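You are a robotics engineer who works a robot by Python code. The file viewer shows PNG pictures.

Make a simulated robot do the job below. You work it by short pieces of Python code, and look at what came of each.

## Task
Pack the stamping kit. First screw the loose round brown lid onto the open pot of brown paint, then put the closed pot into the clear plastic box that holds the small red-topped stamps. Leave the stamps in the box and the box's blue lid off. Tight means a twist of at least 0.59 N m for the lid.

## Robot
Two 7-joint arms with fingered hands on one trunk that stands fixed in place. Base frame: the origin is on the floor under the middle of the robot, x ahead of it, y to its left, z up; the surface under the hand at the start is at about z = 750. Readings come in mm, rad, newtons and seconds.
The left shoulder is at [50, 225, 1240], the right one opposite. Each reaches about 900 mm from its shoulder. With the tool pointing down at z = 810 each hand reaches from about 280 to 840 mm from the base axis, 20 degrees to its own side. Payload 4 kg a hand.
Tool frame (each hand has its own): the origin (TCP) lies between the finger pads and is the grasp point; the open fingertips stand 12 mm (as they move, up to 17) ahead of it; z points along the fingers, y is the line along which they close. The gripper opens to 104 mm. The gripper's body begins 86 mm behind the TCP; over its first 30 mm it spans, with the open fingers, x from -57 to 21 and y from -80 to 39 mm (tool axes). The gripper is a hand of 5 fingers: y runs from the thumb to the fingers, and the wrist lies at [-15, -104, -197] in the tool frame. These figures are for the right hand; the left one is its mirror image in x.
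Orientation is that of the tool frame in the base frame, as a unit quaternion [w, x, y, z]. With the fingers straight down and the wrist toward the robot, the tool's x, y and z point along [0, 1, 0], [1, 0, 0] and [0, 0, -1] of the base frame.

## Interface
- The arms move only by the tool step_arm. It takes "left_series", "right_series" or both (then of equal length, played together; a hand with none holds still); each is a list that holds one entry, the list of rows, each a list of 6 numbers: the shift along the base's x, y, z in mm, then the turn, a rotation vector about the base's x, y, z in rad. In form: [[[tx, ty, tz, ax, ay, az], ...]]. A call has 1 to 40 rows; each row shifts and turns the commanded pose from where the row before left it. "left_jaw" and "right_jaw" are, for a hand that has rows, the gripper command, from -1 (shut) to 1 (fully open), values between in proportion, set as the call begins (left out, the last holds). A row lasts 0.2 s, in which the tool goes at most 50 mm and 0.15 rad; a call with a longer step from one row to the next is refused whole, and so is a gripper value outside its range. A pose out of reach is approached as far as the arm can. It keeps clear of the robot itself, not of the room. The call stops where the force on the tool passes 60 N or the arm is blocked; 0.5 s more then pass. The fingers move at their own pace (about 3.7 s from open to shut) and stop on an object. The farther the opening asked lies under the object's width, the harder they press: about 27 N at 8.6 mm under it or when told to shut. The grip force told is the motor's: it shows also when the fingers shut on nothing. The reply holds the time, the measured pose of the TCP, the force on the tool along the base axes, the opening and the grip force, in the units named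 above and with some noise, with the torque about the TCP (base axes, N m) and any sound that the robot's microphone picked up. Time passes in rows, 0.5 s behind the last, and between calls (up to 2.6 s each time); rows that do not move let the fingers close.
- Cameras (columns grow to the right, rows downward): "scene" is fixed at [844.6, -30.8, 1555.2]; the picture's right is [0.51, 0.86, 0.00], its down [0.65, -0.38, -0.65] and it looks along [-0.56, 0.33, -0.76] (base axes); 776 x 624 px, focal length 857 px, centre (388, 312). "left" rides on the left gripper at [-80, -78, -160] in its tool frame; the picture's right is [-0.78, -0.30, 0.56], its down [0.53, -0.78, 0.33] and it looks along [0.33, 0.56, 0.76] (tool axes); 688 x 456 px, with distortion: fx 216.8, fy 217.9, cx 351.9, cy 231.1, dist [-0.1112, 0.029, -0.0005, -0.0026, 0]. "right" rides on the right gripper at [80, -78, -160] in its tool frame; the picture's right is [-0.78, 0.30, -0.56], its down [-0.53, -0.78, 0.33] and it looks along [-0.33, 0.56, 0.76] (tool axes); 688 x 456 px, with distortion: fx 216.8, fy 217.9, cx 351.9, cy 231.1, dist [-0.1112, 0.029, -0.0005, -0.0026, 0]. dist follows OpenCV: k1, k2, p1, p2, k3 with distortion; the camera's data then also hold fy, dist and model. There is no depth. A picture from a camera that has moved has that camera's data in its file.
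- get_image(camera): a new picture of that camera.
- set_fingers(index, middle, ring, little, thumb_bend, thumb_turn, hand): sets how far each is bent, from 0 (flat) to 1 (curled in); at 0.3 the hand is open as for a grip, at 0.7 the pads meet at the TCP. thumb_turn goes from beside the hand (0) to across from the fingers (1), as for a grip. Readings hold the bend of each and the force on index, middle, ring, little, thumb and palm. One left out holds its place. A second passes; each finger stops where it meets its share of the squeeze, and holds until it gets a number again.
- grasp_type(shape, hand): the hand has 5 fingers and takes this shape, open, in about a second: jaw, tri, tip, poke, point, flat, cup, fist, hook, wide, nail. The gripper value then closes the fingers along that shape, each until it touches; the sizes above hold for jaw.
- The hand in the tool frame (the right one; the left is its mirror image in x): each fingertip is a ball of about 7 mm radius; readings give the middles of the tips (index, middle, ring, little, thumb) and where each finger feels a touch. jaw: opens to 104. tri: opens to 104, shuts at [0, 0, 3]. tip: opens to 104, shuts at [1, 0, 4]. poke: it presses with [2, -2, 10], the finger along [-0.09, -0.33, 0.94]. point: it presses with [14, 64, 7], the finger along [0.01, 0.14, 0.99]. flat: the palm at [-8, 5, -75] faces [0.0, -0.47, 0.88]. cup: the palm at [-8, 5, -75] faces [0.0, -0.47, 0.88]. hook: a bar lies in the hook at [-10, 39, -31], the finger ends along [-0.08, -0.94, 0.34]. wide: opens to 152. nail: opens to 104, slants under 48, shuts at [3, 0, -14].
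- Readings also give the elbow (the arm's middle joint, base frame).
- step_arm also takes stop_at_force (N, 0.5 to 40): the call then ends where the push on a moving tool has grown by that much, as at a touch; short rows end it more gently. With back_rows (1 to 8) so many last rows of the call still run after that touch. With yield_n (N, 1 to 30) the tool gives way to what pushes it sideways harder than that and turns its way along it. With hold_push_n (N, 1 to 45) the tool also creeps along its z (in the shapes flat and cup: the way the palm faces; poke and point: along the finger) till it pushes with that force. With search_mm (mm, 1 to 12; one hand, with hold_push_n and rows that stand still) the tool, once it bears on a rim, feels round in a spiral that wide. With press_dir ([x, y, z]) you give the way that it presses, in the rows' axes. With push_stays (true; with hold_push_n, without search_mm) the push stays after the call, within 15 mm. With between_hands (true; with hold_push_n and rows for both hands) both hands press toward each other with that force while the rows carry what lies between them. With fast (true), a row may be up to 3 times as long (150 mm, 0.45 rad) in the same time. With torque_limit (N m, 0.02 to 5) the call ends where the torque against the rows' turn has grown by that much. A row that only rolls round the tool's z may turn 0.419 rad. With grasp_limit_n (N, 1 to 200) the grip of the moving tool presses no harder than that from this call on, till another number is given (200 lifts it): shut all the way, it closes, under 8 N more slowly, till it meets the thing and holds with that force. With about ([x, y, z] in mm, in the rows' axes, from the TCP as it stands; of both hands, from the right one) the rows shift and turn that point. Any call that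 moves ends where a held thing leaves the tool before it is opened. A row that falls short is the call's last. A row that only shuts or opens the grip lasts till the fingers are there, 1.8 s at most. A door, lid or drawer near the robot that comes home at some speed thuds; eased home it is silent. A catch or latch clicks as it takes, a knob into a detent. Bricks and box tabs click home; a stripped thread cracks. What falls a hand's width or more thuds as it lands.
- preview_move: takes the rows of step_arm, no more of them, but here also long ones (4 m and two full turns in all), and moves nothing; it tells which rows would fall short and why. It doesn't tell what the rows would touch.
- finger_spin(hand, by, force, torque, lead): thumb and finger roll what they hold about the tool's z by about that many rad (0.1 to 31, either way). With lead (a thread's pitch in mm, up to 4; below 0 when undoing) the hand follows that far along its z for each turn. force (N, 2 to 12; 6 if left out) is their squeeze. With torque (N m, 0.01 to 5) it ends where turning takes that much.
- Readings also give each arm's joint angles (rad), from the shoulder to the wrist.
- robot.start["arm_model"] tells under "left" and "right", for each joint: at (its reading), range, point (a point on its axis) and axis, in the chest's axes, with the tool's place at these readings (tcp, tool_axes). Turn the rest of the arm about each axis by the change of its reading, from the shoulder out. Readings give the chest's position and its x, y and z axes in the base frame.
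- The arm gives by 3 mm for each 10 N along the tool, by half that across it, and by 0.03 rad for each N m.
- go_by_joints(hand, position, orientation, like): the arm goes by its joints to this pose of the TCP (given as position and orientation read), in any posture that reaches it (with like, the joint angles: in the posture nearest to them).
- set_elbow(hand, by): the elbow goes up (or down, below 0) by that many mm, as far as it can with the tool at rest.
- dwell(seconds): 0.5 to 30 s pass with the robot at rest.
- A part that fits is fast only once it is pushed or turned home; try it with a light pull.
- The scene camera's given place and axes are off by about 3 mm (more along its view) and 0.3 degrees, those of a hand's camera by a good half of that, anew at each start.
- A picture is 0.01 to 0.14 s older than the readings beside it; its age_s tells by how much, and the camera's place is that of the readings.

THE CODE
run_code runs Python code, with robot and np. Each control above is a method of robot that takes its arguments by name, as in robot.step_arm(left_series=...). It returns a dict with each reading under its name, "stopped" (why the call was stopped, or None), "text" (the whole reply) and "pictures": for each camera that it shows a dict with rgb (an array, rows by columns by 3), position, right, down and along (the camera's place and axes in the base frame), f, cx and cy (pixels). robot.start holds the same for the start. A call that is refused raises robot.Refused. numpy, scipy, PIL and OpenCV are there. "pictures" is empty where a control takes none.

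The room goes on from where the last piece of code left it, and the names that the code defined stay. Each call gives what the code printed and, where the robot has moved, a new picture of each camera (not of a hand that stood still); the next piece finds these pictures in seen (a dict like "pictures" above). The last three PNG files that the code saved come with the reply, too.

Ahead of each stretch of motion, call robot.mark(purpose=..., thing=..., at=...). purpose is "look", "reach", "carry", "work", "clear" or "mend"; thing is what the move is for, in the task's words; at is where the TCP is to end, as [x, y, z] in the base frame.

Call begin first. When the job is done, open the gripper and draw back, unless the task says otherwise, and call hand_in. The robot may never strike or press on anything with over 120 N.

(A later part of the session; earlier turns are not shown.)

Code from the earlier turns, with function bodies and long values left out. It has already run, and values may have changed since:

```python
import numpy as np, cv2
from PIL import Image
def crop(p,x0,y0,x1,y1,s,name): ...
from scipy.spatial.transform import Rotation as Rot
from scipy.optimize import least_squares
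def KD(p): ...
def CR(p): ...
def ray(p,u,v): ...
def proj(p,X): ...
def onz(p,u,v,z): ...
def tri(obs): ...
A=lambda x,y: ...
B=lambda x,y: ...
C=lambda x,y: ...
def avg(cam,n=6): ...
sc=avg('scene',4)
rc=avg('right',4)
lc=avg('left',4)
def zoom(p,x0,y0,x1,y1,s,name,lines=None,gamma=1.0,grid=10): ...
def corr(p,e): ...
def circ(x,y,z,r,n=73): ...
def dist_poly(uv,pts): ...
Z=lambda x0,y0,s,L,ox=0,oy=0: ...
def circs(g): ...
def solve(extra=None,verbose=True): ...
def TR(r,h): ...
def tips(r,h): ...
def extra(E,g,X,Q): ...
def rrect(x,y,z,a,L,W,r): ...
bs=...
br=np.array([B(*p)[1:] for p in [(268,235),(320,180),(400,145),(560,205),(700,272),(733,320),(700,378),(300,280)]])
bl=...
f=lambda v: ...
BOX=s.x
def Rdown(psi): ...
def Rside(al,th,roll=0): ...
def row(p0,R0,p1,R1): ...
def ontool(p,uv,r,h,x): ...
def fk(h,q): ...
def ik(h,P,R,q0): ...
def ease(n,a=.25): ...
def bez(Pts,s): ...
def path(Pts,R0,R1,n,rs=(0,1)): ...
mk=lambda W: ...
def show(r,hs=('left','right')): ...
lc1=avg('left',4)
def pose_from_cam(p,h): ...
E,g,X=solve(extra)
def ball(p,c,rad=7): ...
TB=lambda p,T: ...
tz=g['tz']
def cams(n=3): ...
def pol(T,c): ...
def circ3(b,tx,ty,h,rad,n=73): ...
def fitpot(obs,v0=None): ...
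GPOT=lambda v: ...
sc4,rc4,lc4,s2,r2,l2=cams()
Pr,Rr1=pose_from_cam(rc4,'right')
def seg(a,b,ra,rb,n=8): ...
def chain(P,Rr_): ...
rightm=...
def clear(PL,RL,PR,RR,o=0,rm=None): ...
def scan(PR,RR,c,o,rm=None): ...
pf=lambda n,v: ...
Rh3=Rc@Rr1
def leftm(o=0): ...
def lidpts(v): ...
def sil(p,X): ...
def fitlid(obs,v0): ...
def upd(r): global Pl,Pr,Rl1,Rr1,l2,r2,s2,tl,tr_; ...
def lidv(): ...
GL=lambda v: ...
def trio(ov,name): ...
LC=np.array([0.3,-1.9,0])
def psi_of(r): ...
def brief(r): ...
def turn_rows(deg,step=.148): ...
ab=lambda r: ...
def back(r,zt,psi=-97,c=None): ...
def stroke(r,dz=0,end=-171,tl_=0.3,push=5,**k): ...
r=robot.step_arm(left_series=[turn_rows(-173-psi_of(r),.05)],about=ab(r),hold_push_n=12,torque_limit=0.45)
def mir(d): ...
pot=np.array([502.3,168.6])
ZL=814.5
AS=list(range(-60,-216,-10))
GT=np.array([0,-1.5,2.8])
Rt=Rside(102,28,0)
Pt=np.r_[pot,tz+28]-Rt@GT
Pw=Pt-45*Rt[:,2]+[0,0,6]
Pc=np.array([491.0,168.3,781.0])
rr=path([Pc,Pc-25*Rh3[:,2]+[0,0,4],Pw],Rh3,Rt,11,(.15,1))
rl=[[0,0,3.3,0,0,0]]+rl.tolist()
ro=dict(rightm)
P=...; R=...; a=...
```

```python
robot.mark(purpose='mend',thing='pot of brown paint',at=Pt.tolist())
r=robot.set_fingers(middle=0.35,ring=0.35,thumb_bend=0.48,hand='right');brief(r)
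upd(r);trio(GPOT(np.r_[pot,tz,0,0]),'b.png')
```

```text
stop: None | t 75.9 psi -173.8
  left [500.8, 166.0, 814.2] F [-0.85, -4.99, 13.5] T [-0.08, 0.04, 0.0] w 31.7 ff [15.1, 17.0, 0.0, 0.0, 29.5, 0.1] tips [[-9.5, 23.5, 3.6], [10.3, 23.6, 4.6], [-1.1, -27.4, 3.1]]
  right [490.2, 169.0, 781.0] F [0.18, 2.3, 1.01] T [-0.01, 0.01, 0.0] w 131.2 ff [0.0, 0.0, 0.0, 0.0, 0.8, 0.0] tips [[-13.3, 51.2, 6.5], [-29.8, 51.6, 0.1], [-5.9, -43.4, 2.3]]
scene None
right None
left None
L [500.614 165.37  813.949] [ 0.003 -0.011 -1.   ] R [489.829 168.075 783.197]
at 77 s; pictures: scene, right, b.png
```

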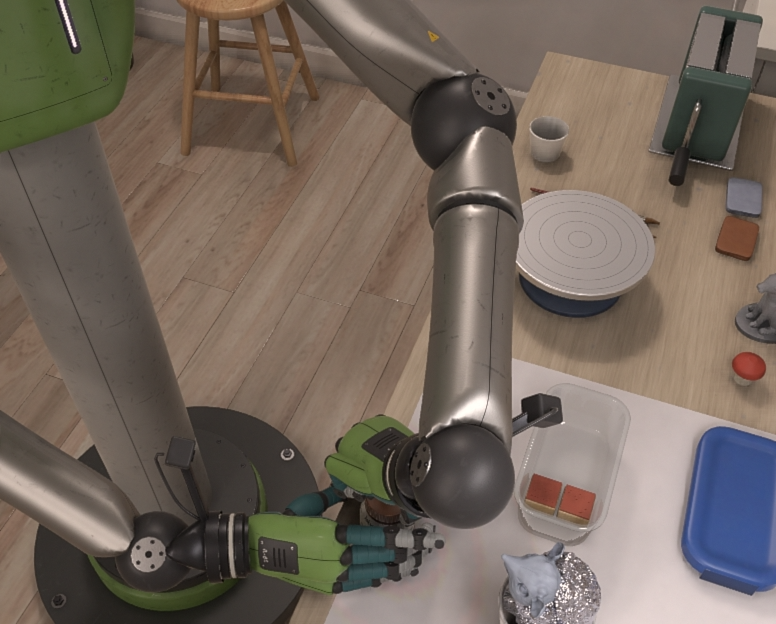

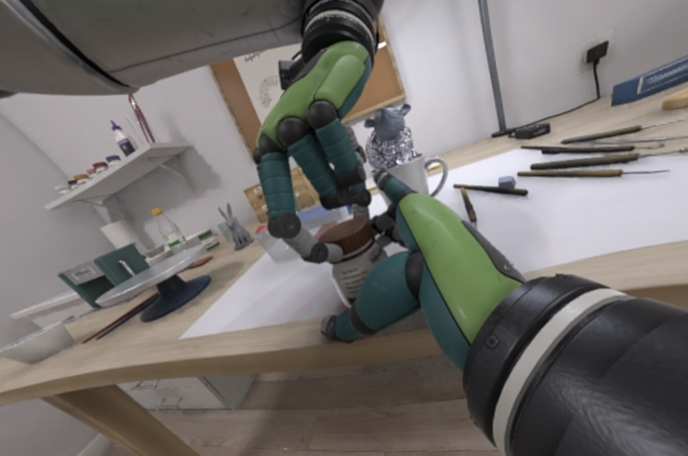

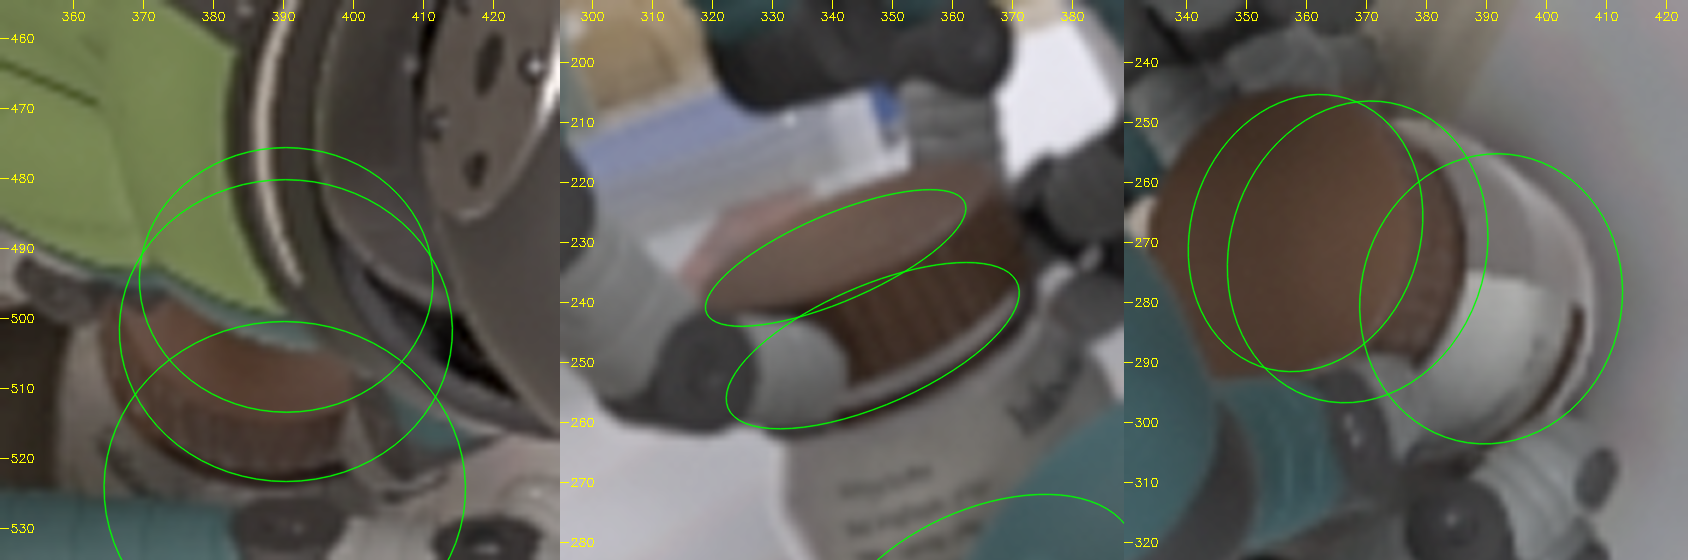

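```python
rr=path([Pc,Pc-18*Rh3[:,2]+[0,0,9],Pw],Rh3,Rt,11,(.1,1))
rl=[[0,0,4.3,0,0,0]]+turn_rows(-92-psi_of(r),.145);print(len(rl))
robot.mark(purpose='mend',thing='pot of brown paint',at=Pt.tolist())
r=robot.step_arm(left_series=[rl],right_series=[rr]);brief(r)
if not r['stopped']:
    r=robot.grasp_type(shape='tri',hand='right');show(r)
upd(r)
ov=GPOT(np.r_[pot,tz,0,0])
im=np.hstack([zoom(s2,345,465,435,555,6,None,ov,.75),zoom(r2,285,215,393,323,5,None,ov,.75),zoom(l2,330,230,420,320,6,None,ov,.75)]);Image.fromarray(im).save('b.png')
```

```text
11
stop: None | t 79.3 psi -92.1
  left [501.1, 168.4, 814.4] F [0.1, 0.6, 3.1] T [-0.02, 0.03, -0.06] w 31.0 ff [14.9, 16.6, 0.0, 0.0, 29.2, 0.1] tips [[-9.5, 23.5, 3.6], [10.1, 24.5, 4.2], [0.4, -27.1, 3.2]]
  right [512.1, 130.0, 810.9] F [-0.1, -0.4, -0.3] T [0.0, -0.03, 0.0] w 135.9 ff [0.1, 0.1, 0.1, 0.0, 0.1, 0.0] tips [[-10.9, 53.3, 4.1], [-27.4, 52.5, 1.2], [-5.6, -49.5, 3.3]]
stopped None
t: 80.2
left_position: [501.3, 168.5, 814.5]
left_orientation: [-0.001, 1.0, -0.018, 0.004]
left_contact_force: [0.3, -0.3, 3.8]
left_wrist_torque: [-0.05, 0.0, -0.03]
left_width: 31.0
left_gripper_force: 27.3
left_shape: tri
left_bend: [0.57, 0.56, 1.0, 1.0, 0.55, 1.0]
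left_finger forces: [15.0, 16.6, 0.0, 0.1, 29.1, 0.0]
left_fingertips: [[-9.5, 23.5, 3.6], [10.1, 24.5, 4.2], [25.6, -5.1, -66.9], [37.0, -5.9, -71.0], [0.4, -27.1, 3.2]]
left_touch: [[-7.1, 21.6, 3.6], [8.8, 20.9, 4.1], -, -, [0.3, -23.4, 3.1]]
left_joint angles: [0.73, 0.731, -0.969, 1.506, 1.56, -1.176, -1.138]
left_elbow: [240.6, 445.5, 1044.8]
right_position: [511.8, 130.1, 810.8]
right_orientation: [-0.4, 0.538, 0.667, 0.326]
right_contact_force: [-0.2, 0.4, 0.6]
right_wrist_torque: [-0.03, -0.01, 0.0]
right_width: 102.4
right_gripper_force: 0.0
right_shape: tri
right_bend: [0.29, 0.3, 0.92, 0.92, 0.31, 0.97]
right_finger forces: [0.0, 0.1, 0.1, 0.0, 0.0, 0.0]
right_fingertips: [[9.2, 60.0, 2.1], [-8.4, 59.3, 3.7], [-24.6, -8.2, -49.7], [-36.9, -8.5, -55.6], [0.3, -59.4, 2.2]]
right_joint angles: [0.892, 0.375, -1.639, 1.37, 2.206, 0.066, 0.054]
right_elbow: [311.3, -335.2, 1030.4]
scene None
right None
left None
L [502.263 166.866 814.852] [ 0.005 -0.001 -1.   ] R [512.593 129.399 812.094]
at 80 s; pictures: scene, right, left, b.png
```

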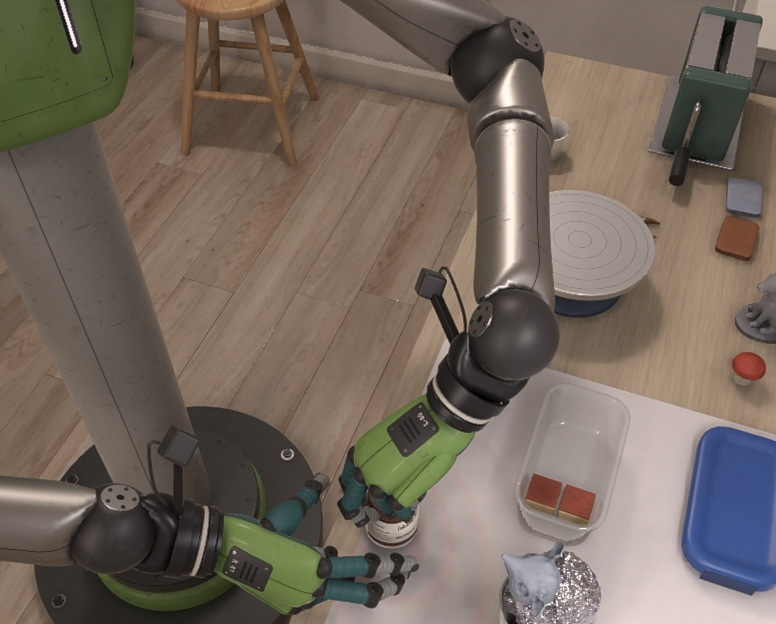

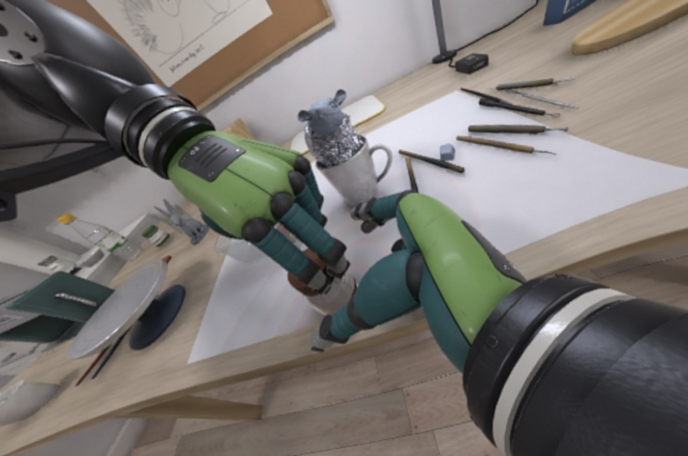

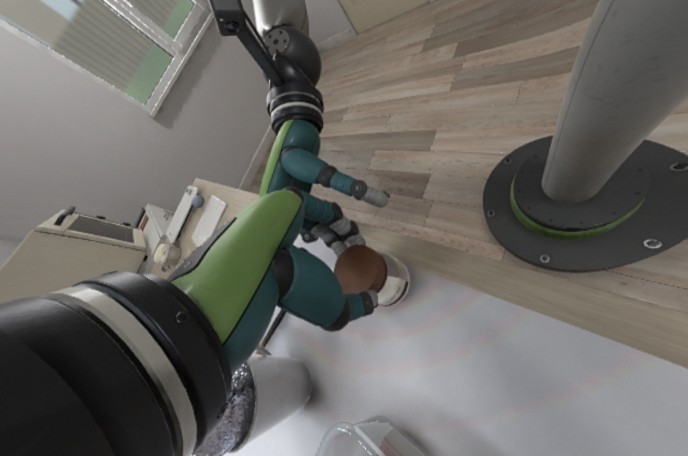

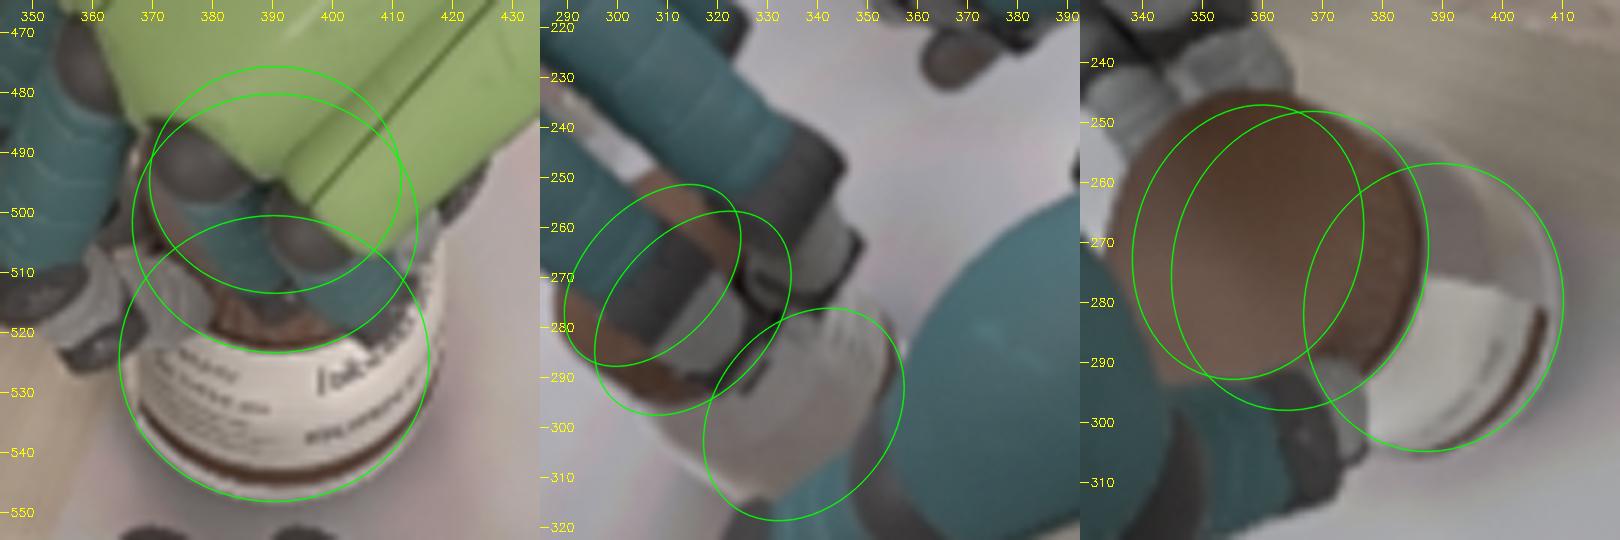

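```python
pot=np.array([502.5,169.2]);Pt=np.r_[pot,tz+28]-Rt@GT
rr=path([(Pw+Pr)/2,Pt],Rt,Rt,6)
pvw=robot.preview_move(right_series=[rr]);print(pvw['text'],Pt)
if 'every row is in reach' in pvw['text']:
    robot.mark(purpose='mend',thing='pot of brown paint',at=Pt.tolist())
    r=robot.step_arm(right_series=[rr],right_jaw=0.35);brief(r);print(pol(tips(r,'right'),pot))
    if not r['stopped'] and np.linalg.norm(r['right_contact_force'])<4 and np.linalg.norm(np.array(r['right_position'])-Pt)<4:
        r=robot.step_arm(right_series=[[[0]*6]*3],right_jaw=-1,grasp_limit_n=200);brief(r);print(pol(tips(r,'right'),pot),r['right_touch'])
upd(r)
def trio2(ov,name):
    im=np.hstack([zoom(s2,345,465,435,555,6,None,ov,.75),zoom(r2,295,215,403,323,5,None,ov,.75),zoom(l2,330,230,420,320,6,None,ov,.75)]);Image.fromarray(im).save(name)
trio2(GPOT(np.r_[pot,tz,0,0]),'b.png')
```

```text
every row is in reach
right fingertips at the last pose, as now bent (base frame): [[562.0, 186.0, 789.0], [562.0, 179.0, 773.0], [508.0, 111.0, 784.0], [509.0, 101.0, 776.0], [446.0, 157.0, 781.0]] [504.481 167.094 782.754]
stop: None | t 81.9 psi -92.1
  left [501.2, 168.4, 814.5] F [-0.2, 0.3, 4.1] T [-0.07, 0.02, -0.07] w 31.0 ff [15.1, 16.6, 0.0, 0.1, 29.1, 0.0] tips [[-9.5, 23.5, 3.6], [9.8, 24.0, 3.2], [0.4, -27.1, 3.2]]
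  right [503.6, 167.8, 783.6] F [-0.8, -0.5, 0.3] T [0.01, 0.05, 0.03] w 69.8 ff [0.0, 0.1, 0.0, 0.0, 0.0, 0.0] tips [[-8.8, 42.1, 3.6], [-24.3, -7.3, -56.2], [-0.1, -42.9, 3.2]]
[(43.3, 19.4, 35.4), (43.0, 8.7, 20.8), (63.0, -83.8, 35.0), (73.1, -83.2, 26.7), (42.1, -169.5, 28.4)]
stop: None | t 84.0 psi -92.1
  left [501.2, 168.3, 814.5] F [-0.64, 0.01, 3.94] T [-0.02, 0.04, -0.04] w 31.0 ff [15.0, 16.6, 0.1, 0.0, 29.1, 0.0] tips [[-9.5, 23.5, 3.6], [9.8, 24.0, 3.2], [-1.0, -26.8, 3.4]]
  right [503.4, 167.7, 784.1] F [-0.38, 0.04, 0.19] T [0.02, -0.07, 0.0] w 39.6 ff [11.4, 13.4, 0.0, 0.0, 26.5, 0.0] tips [[-8.9, 29.0, 3.7], [-24.4, -7.1, -62.5], [0.0, -31.0, 2.8]]
[(28.1, 23.2, 37.6), (29.7, 7.3, 21.2), (68.6, -83.2, 38.4), (78.7, -82.0, 31.0), (30.4, -169.3, 29.2)] [[6.9, 23.3, 4.2], [-8.7, 24.6, 4.4], None, None, [0.4, -27.2, 3.6]]
scene None
right None
left None
L [502.103 166.795 814.859] [ 0.005 -0.001 -1.   ] R [502.92  169.073 784.273]
at 84 s; pictures: scene, right, b.png
```

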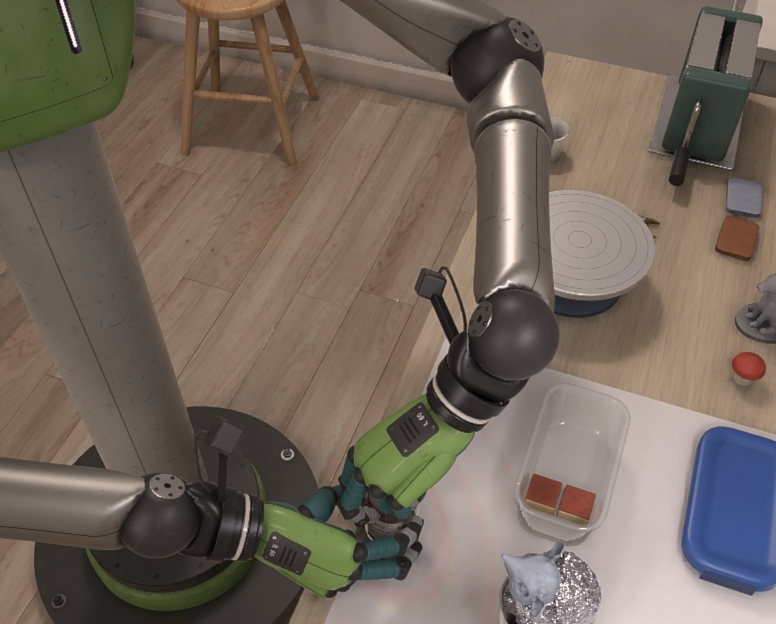

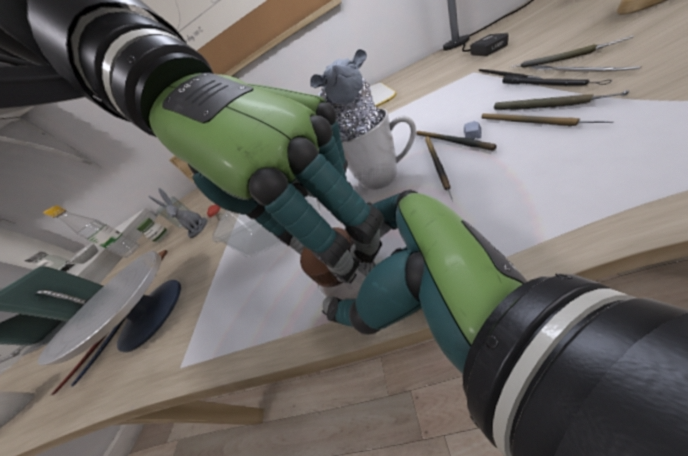

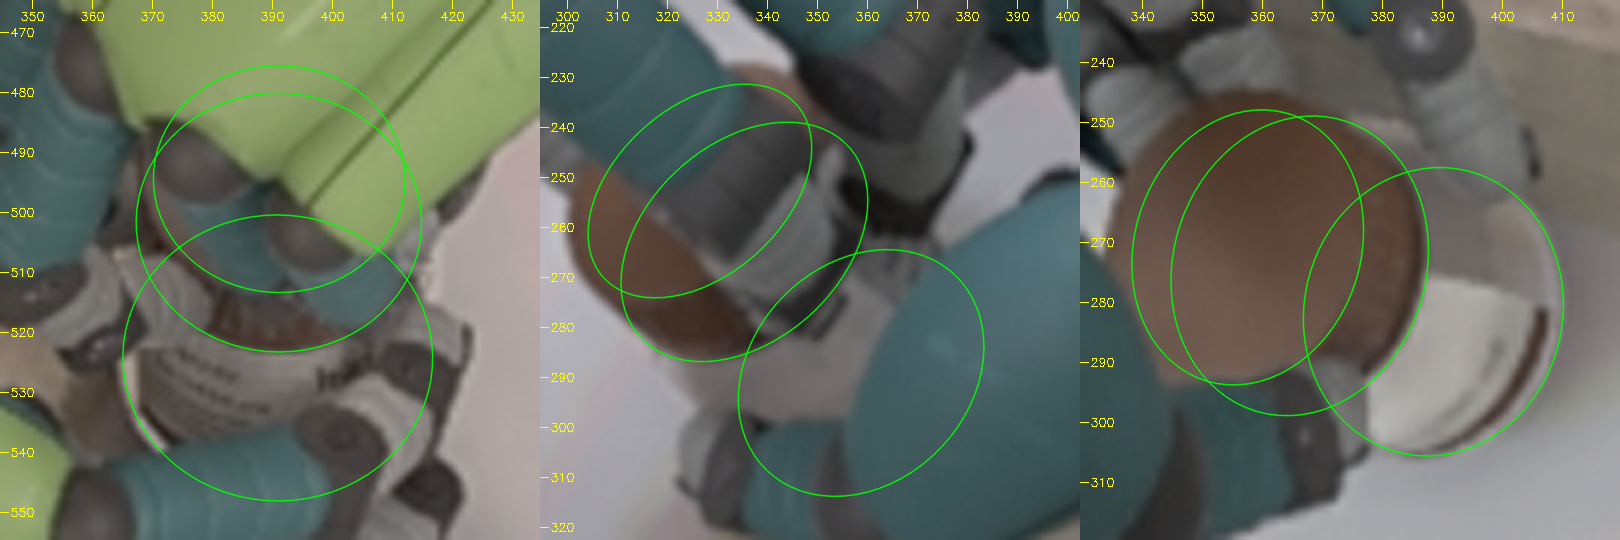

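```python
robot.mark(purpose='work',thing='brown lid on the pot',at=[501.5,167.5,814.5])
r=robot.step_arm(left_series=[turn_rows(-36,.05)],about=ab(r),hold_push_n=6,torque_limit=0.76);brief(r)
print([l for l in r['text'].split('\n') if not l.startswith(('left_','right_','chest'))]);print(r['left_touch'],r['right_touch'])
upd(r);trio2(GPOT(np.r_[pot,tz,0,0]),'b.png')
```

```text
stop: None | t 89.7 psi -126.1
  left [502.3, 167.0, 815.1] F [3.3, -4.0, 6.8] T [-0.03, 0.07, 0.71] w 29.2 ff [15.8, 19.1, 0.0, 0.0, 34.9, 0.0] tips [[-7.8, 24.3, 3.9], [10.2, 20.8, 3.7], [-11.5, -27.0, 2.6]]
  right [504.6, 169.1, 782.4] F [-1.0, 4.9, 1.3] T [-0.02, -0.34, -0.7] w 33.0 ff [14.7, 15.8, 0.0, 0.1, 32.1, 0.1] tips [[-8.8, 25.3, 3.1], [-26.1, -3.7, -64.7], [3.6, -35.6, 3.7]]
['t: 89.7', "left joints allow a turn about the tool's z of: [1.745, -3.665]"]
[[-8.5, 20.5, 3.7], [9.2, 17.0, 3.5], None, None, [-10.3, -22.6, 2.1]] [[7.1, 19.6, 3.2], [-9.7, 20.9, 3.8], None, None, [4.4, -31.9, 3.0]]
scene None
right None
left None
L [501.744 166.146 813.957] [ 0.006 -0.007 -1.   ] R [502.694 168.6   782.947]
at 90 s; pictures: scene, right, left, b.png
```

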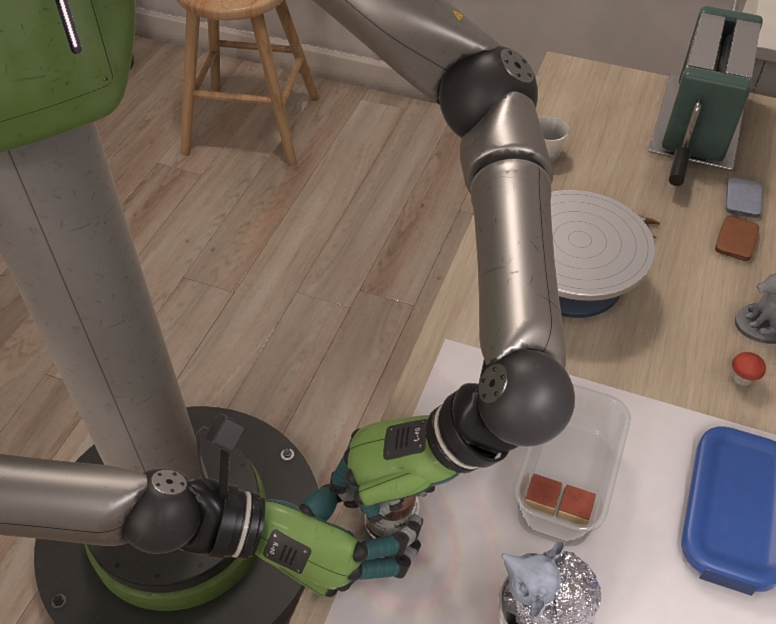

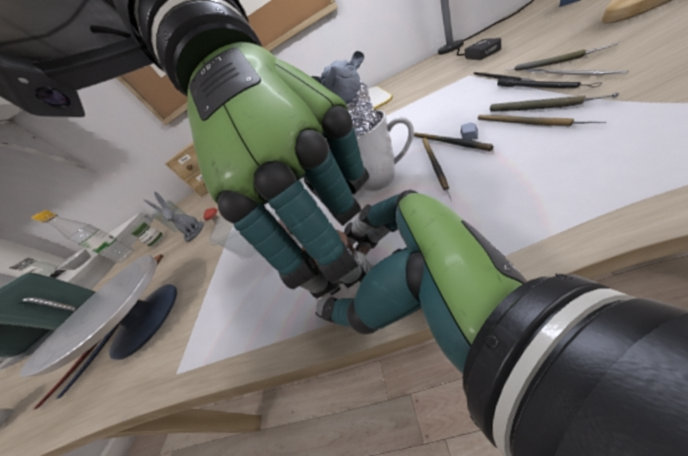

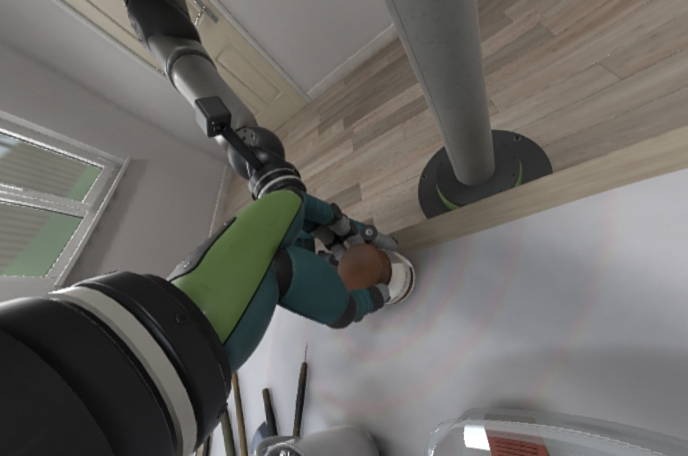

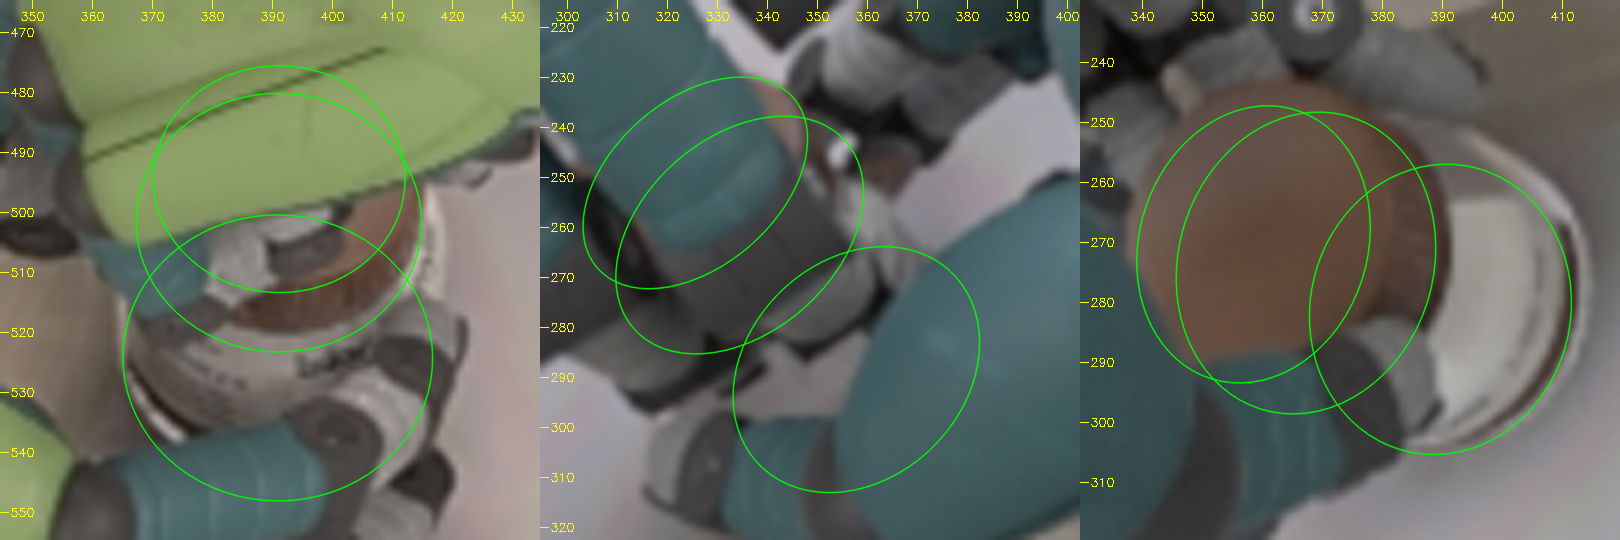

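```python
robot.mark(purpose='work',thing='brown lid on the pot',at=[502,167,814.5])
r=robot.step_arm(left_series=[turn_rows(-6,.04)],about=ab(r),torque_limit=0.12);brief(r)
print([l for l in r['text'].split('\n') if not l.startswith(('left_','right_','chest'))])
upd(r);trio2(GPOT(np.r_[pot,tz,0,0]),'b.png')
# box again, with the refined cameras
sA,rA,lA=corr(sc,E['scene']),corr(rc,E['right']),corr(lc,E['left'])
f=lambda v:np.r_[dist_poly(proj(sA,rrect(*v)),bs),dist_poly(proj(rA,rrect(*v)),br),dist_poly(proj(lA,rrect(*v)),bl)]
s=least_squares(f,BOX);BOX=s.x;print(BOX,np.degrees(BOX[3]),s.fun.round(1))
ax=np.array([np.cos(BOX[3]),np.sin(BOX[3])]);ay=np.array([-ax[1],ax[0]])
for n in X:
    if n.startswith('st'): print(n,((X[n][:2]-BOX[:2])@ax).round(1),((X[n][:2]-BOX[:2])@ay).round(1),(X[n][2]-tz).round(1))
tgt=BOX[:2]+ax*26
ov=[(rrect(*BOX),(0,255,0)),(rrect(BOX[0],BOX[1],tz+2,BOX[3],BOX[4]-22,BOX[5]-20,18),(255,0,0)),(circ(*tgt,tz+2,26),(0,0,255))]
im=np.hstack([zoom(sA,495,370,655,560,4,None,ov,1.3,20),zoom(corr(lc1,E['left']),320,80,453,238,6,None,ov,1.0,20)[:760],]);Image.fromarray(im).save('a.png')
im=np.hstack([zoom(rA,80,105,215,205,6,None,ov,1.5,20),zoom(lA,445,140,565,240,6,None,ov,1.3,20)]);Image.fromarray(im).save('c.png')
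```

```text
stop: None | t 91.4 psi -131.9
  left [502.3, 166.7, 815.5] F [3.1, -3.7, 7.1] T [0.0, 0.07, 0.86] w 29.4 ff [15.6, 19.5, 0.0, 0.0, 35.8, 0.1] tips [[-7.8, 24.3, 3.9], [10.2, 20.8, 3.7], [-11.1, -26.9, 2.7]]
  right [505.1, 169.5, 782.2] F [-1.1, 5.6, 1.1] T [-0.06, -0.34, -0.85] w 33.1 ff [12.8, 17.4, 0.0, 0.0, 32.9, 0.0] tips [[-10.3, 24.8, 2.9], [-26.1, -3.7, -64.7], [6.1, -35.4, 4.4]]
['t: 91.4', "left joints allow a turn about the tool's z of: [1.571, -3.84]"]
scene None
right None
left None
L [501.118 167.133 814.149] [ 0.009 -0.01  -1.   ] R [504.403 170.612 783.07 ]
[551.284 351.754 810.906   2.242 166.672  89.16   27.039] 128.45176522802885 [ 0.3 -0.4 -0.3 -0.8 -0.   1.6  0.7 -0.4 -0.7 -0.9  0.4  1.7  0.6 -1.5 -1.1  0.3  1.2  1.5 -1.1 -1.7  0.3  0.2 -0.2 -0.1  1.5  1.9 -0.1 -1.2 -0.4  1.1]
st2_far_free -17.6 -31.9 25.9
st2_far_end -47.2 -32.0 24.8
st1_in_end -46.6 2.4 23.1
st1_in_free -17.7 2.4 25.5
at 92 s; pictures: scene, left, b.png, a.png, c.png
```

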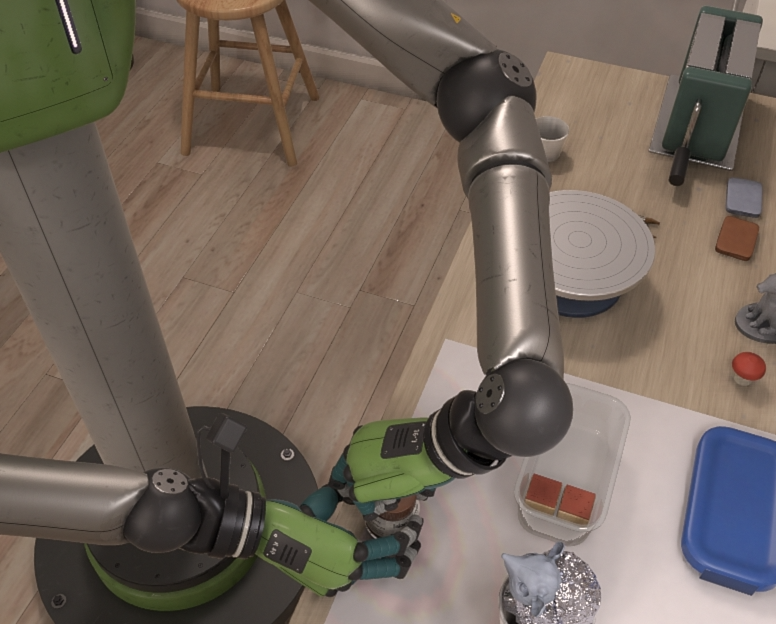

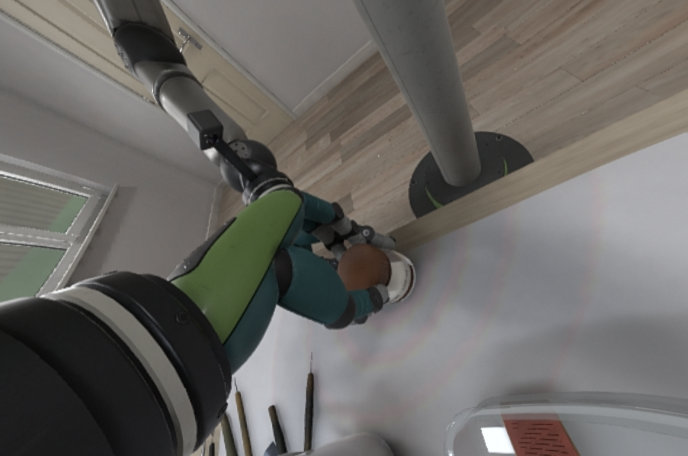

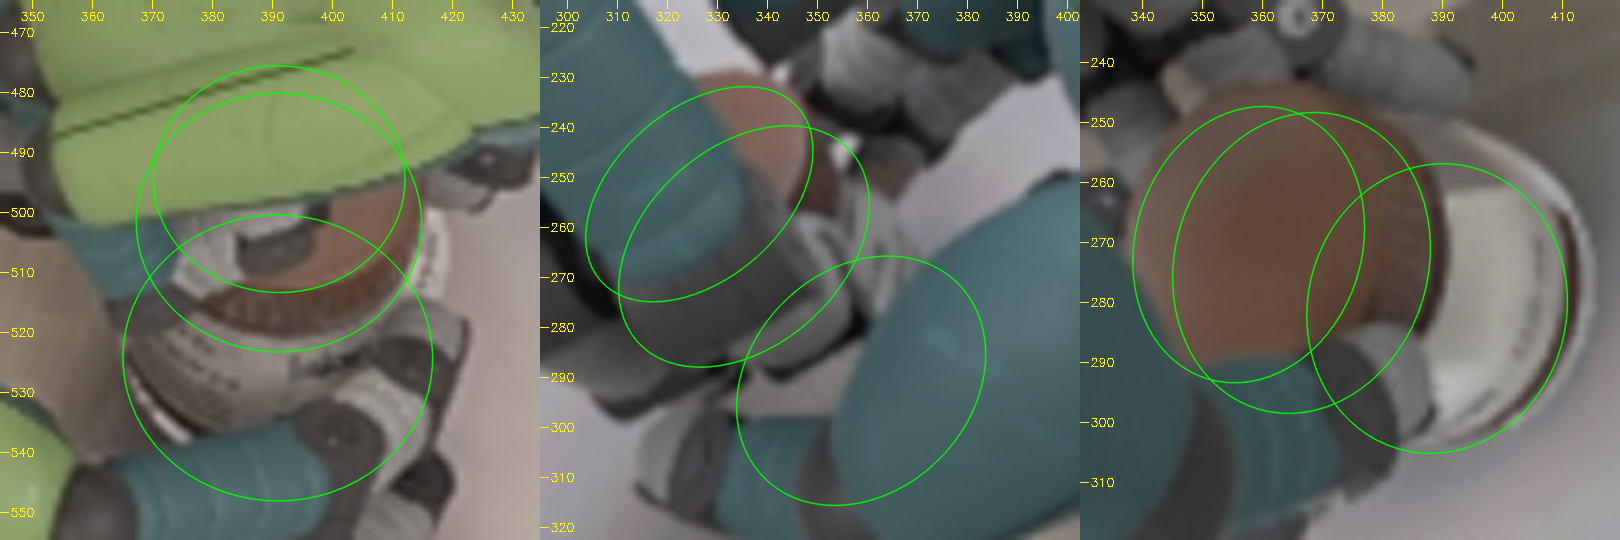

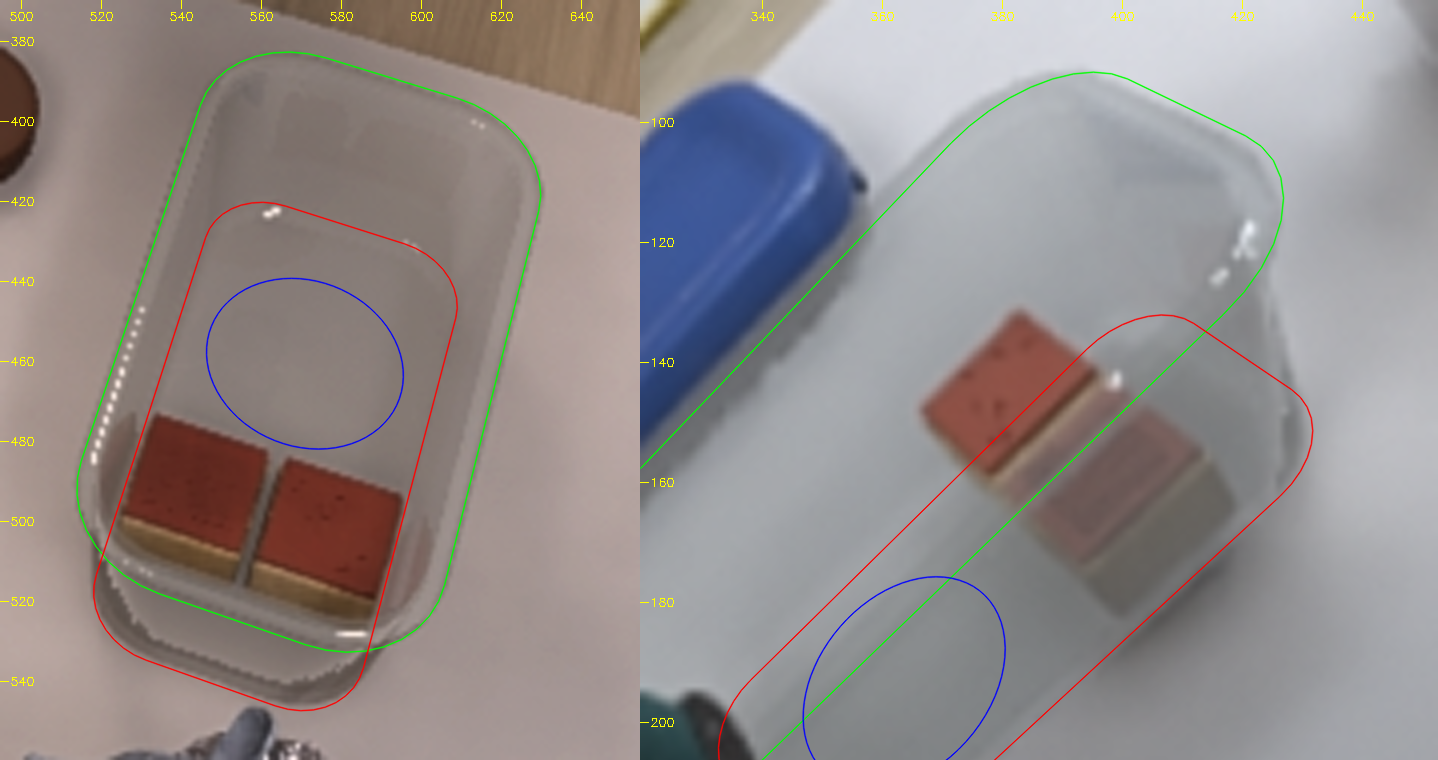

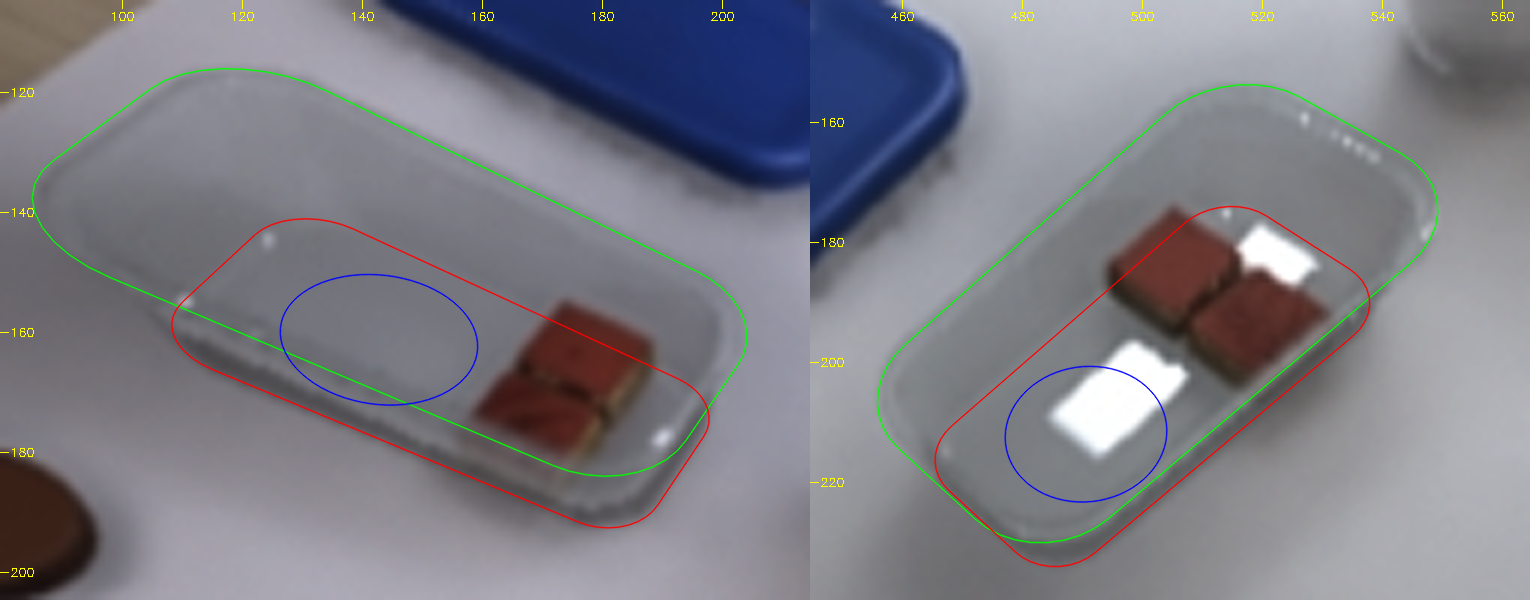

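```python
tgt=BOX[:2]+ax*23;PSB=-66
Lb=np.r_[tgt,888.]-Rdown(PSB)@LC
robot.mark(purpose='clear',thing='pot of brown paint (right hand lets go)',at=(Pt-120*Rt[:,2]).tolist())
r=robot.step_arm(left_series=[turn_rows(19,.12)],about=ab(r));brief(r)
r=robot.step_arm(right_series=[[[0]*6]],right_jaw=0.45);brief(r)
if r['left_width']>28 and r['right_width']>62:
    Pl,Rl1=TR(r,'left')
    rl=path([Pl,Pl+[0,0,115],np.r_[Pl[:2]*.6+tgt*.4,925],Lb+[-2,-12,22],Lb],Rl1,Rdown(PSB),16,(.05,.95))
    rr=path([Pt,Pt-120*Rt[:,2]],Rt,Rt,8)+[[0]*6]*8
    pvw=robot.preview_move(left_series=[rl],right_series=[rr]);print(pvw['text'])
    print((Pl+np.cumsum(np.array(rl)[:,:3],0)).round().tolist())
    if 'every row is in reach' in pvw['text']:
        robot.mark(purpose='carry',thing='closed pot of brown paint',at=Lb.tolist())
        r=robot.step_arm(left_series=[rl],right_series=[rr],right_jaw=1);brief(r)
upd(r)
```

```text
stop: None | t 93.2 psi -113.7
  left [501.4, 168.7, 815.4] F [0.5, -1.3, 7.9] T [-0.01, 0.02, 0.49] w 28.6 ff [12.3, 22.3, 0.0, 0.0, 31.2, 0.0] tips [[-12.5, 22.7, 3.3], [9.7, 24.7, 4.6], [0.4, -27.5, 3.2]]
  right [506.0, 168.5, 782.8] F [0.3, 2.5, 1.6] T [0.01, -0.15, -0.5] w 33.1 ff [14.4, 16.4, 0.0, 0.0, 31.8, 0.1] tips [[-10.3, 24.8, 2.9], [-26.1, -3.7, -64.7], [6.1, -35.4, 4.4]]
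stop: None | t 94.4 psi -114.6
  left [500.8, 169.4, 813.7] F [0.21, -0.36, 6.81] T [0.04, -0.04, -0.02] w 29.4 ff [14.8, 16.7, 0.0, 0.1, 28.9, 0.0] tips [[-9.8, 23.3, 3.9], [9.7, 23.4, 4.8], [-2.0, -28.0, 2.9]]
  right [503.8, 167.2, 782.9] F [-0.39, 0.89, 0.82] T [-0.02, 0.0, 0.0] w 76.5 ff [0.1, 0.0, 0.0, 0.1, 0.0, 0.1] tips [[-9.0, 45.1, 4.1], [-25.1, -7.0, -56.1], [0.1, -45.8, 2.6]]
every row is in reach
left fingertips at the last pose, as now bent (base frame): [[537.0, 343.0, 881.0], [556.0, 351.0, 881.0], [559.0, 382.0, 951.0], [569.0, 388.0, 955.0], [521.0, 391.0, 882.0]]
right fingertips at the last pose, as now bent (base frame): [[569.0, 81.0, 845.0], [570.0, 73.0, 829.0], [532.0, 3.0, 843.0], [533.0, -7.0, 836.0], [481.0, 57.0, 837.0]]
[[501.0, 169.0, 818.0], [501.0, 170.0, 829.0], [501.0, 172.0, 846.0], [502.0, 178.0, 865.0], [504.0, 189.0, 883.0], [507.0, 203.0, 896.0], [510.0, 221.0, 906.0], [514.0, 241.0, 911.0], [518.0, 261.0, 913.0], [521.0, 281.0, 913.0], [525.0, 301.0, 911.0], [529.0, 321.0, 908.0], [532.0, 340.0, 903.0], [535.0, 356.0, 897.0], [537.0, 365.0, 891.0], [537.0, 368.0, 888.0]]
stop: None | t 98.2 psi -66.1
  left [537.0, 368.5, 884.7] F [1.2, 0.1, -1.1] T [-0.01, 0.0, 0.02] w 28.4 ff [14.3, 18.8, 0.1, 0.0, 29.0, 0.1] tips [[-9.8, 23.3, 3.9], [9.0, 22.0, 4.3], [-3.9, -28.2, 3.4]]
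  right [528.4, 64.4, 839.2] F [-0.4, -0.8, -0.2] T [-0.01, 0.01, -0.02] w 97.4 ff [0.0, 0.0, 0.0, 0.0, 0.0, 0.0] tips [[-9.1, 58.3, 3.9], [-24.9, -7.1, -55.3], [0.0, -60.9, 1.2]]
scene None
right None
left None
L [538.6   368.202 885.356] [-0.012 -0.001 -1.   ] R [526.721  65.008 840.504]
at 99 s; pictures: scene, right, left
```

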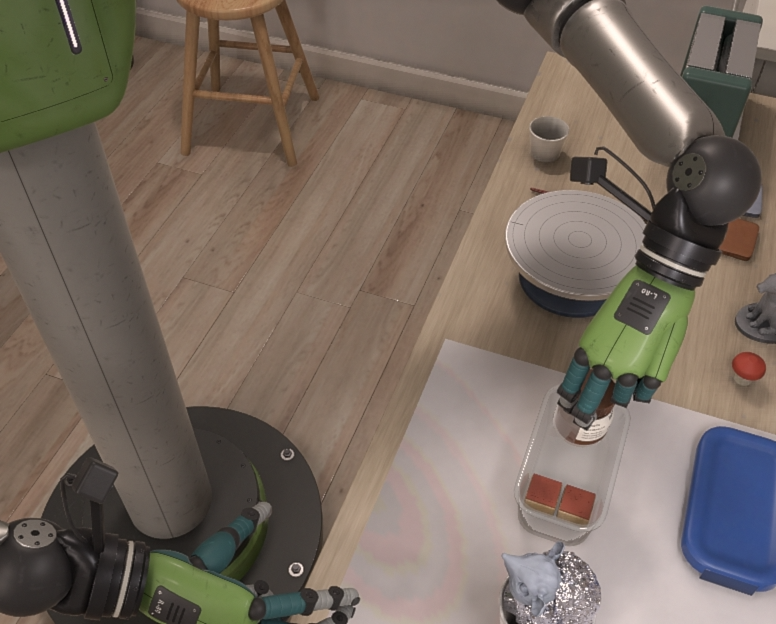

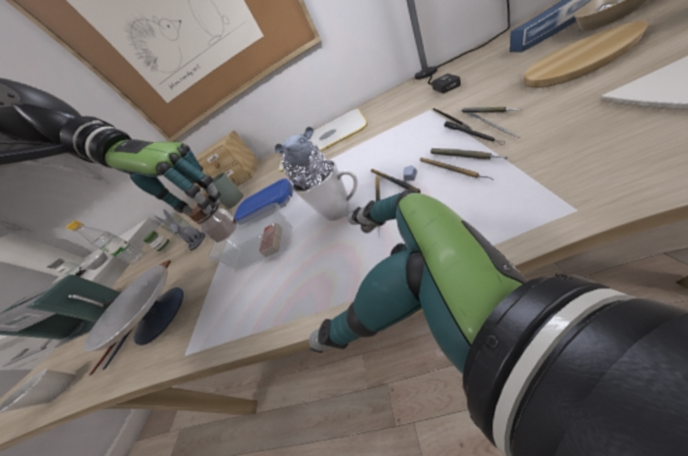

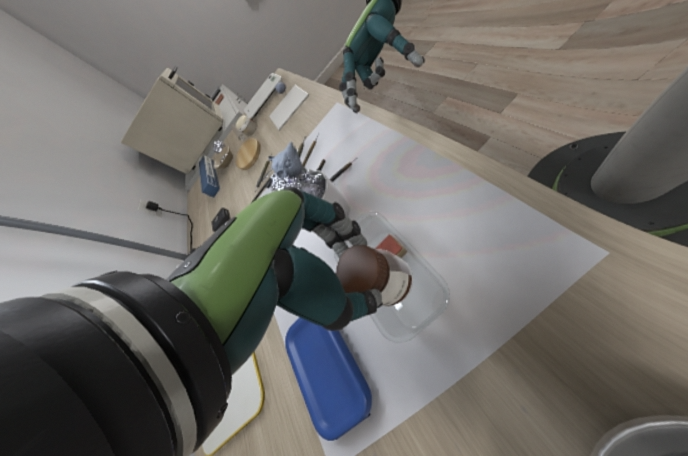

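```python
pvh=np.r_[tgt,Pl[2]-61.3,0,0]
ov=GPOT(pvh)+[(rrect(*BOX),(255,0,0))]
im=np.hstack([zoom(s2,530,365,640,475,5,None,ov,.9),zoom(r2,180,180,290,290,5,None,ov,.9),zoom(l2,330,215,440,325,5,None,ov,.9)]);Image.fromarray(im).save('a.png')
im=np.hstack([zoom(s2,545,380,620,455,8,None,None,.9),zoom(r2,180,190,240,250,10,None,None,.9),zoom(l2,350,238,425,313,8,None,None,.9)]);Image.fromarray(im).save('b.png')
```

```text
at 99 s; pictures: a.png, b.png
```

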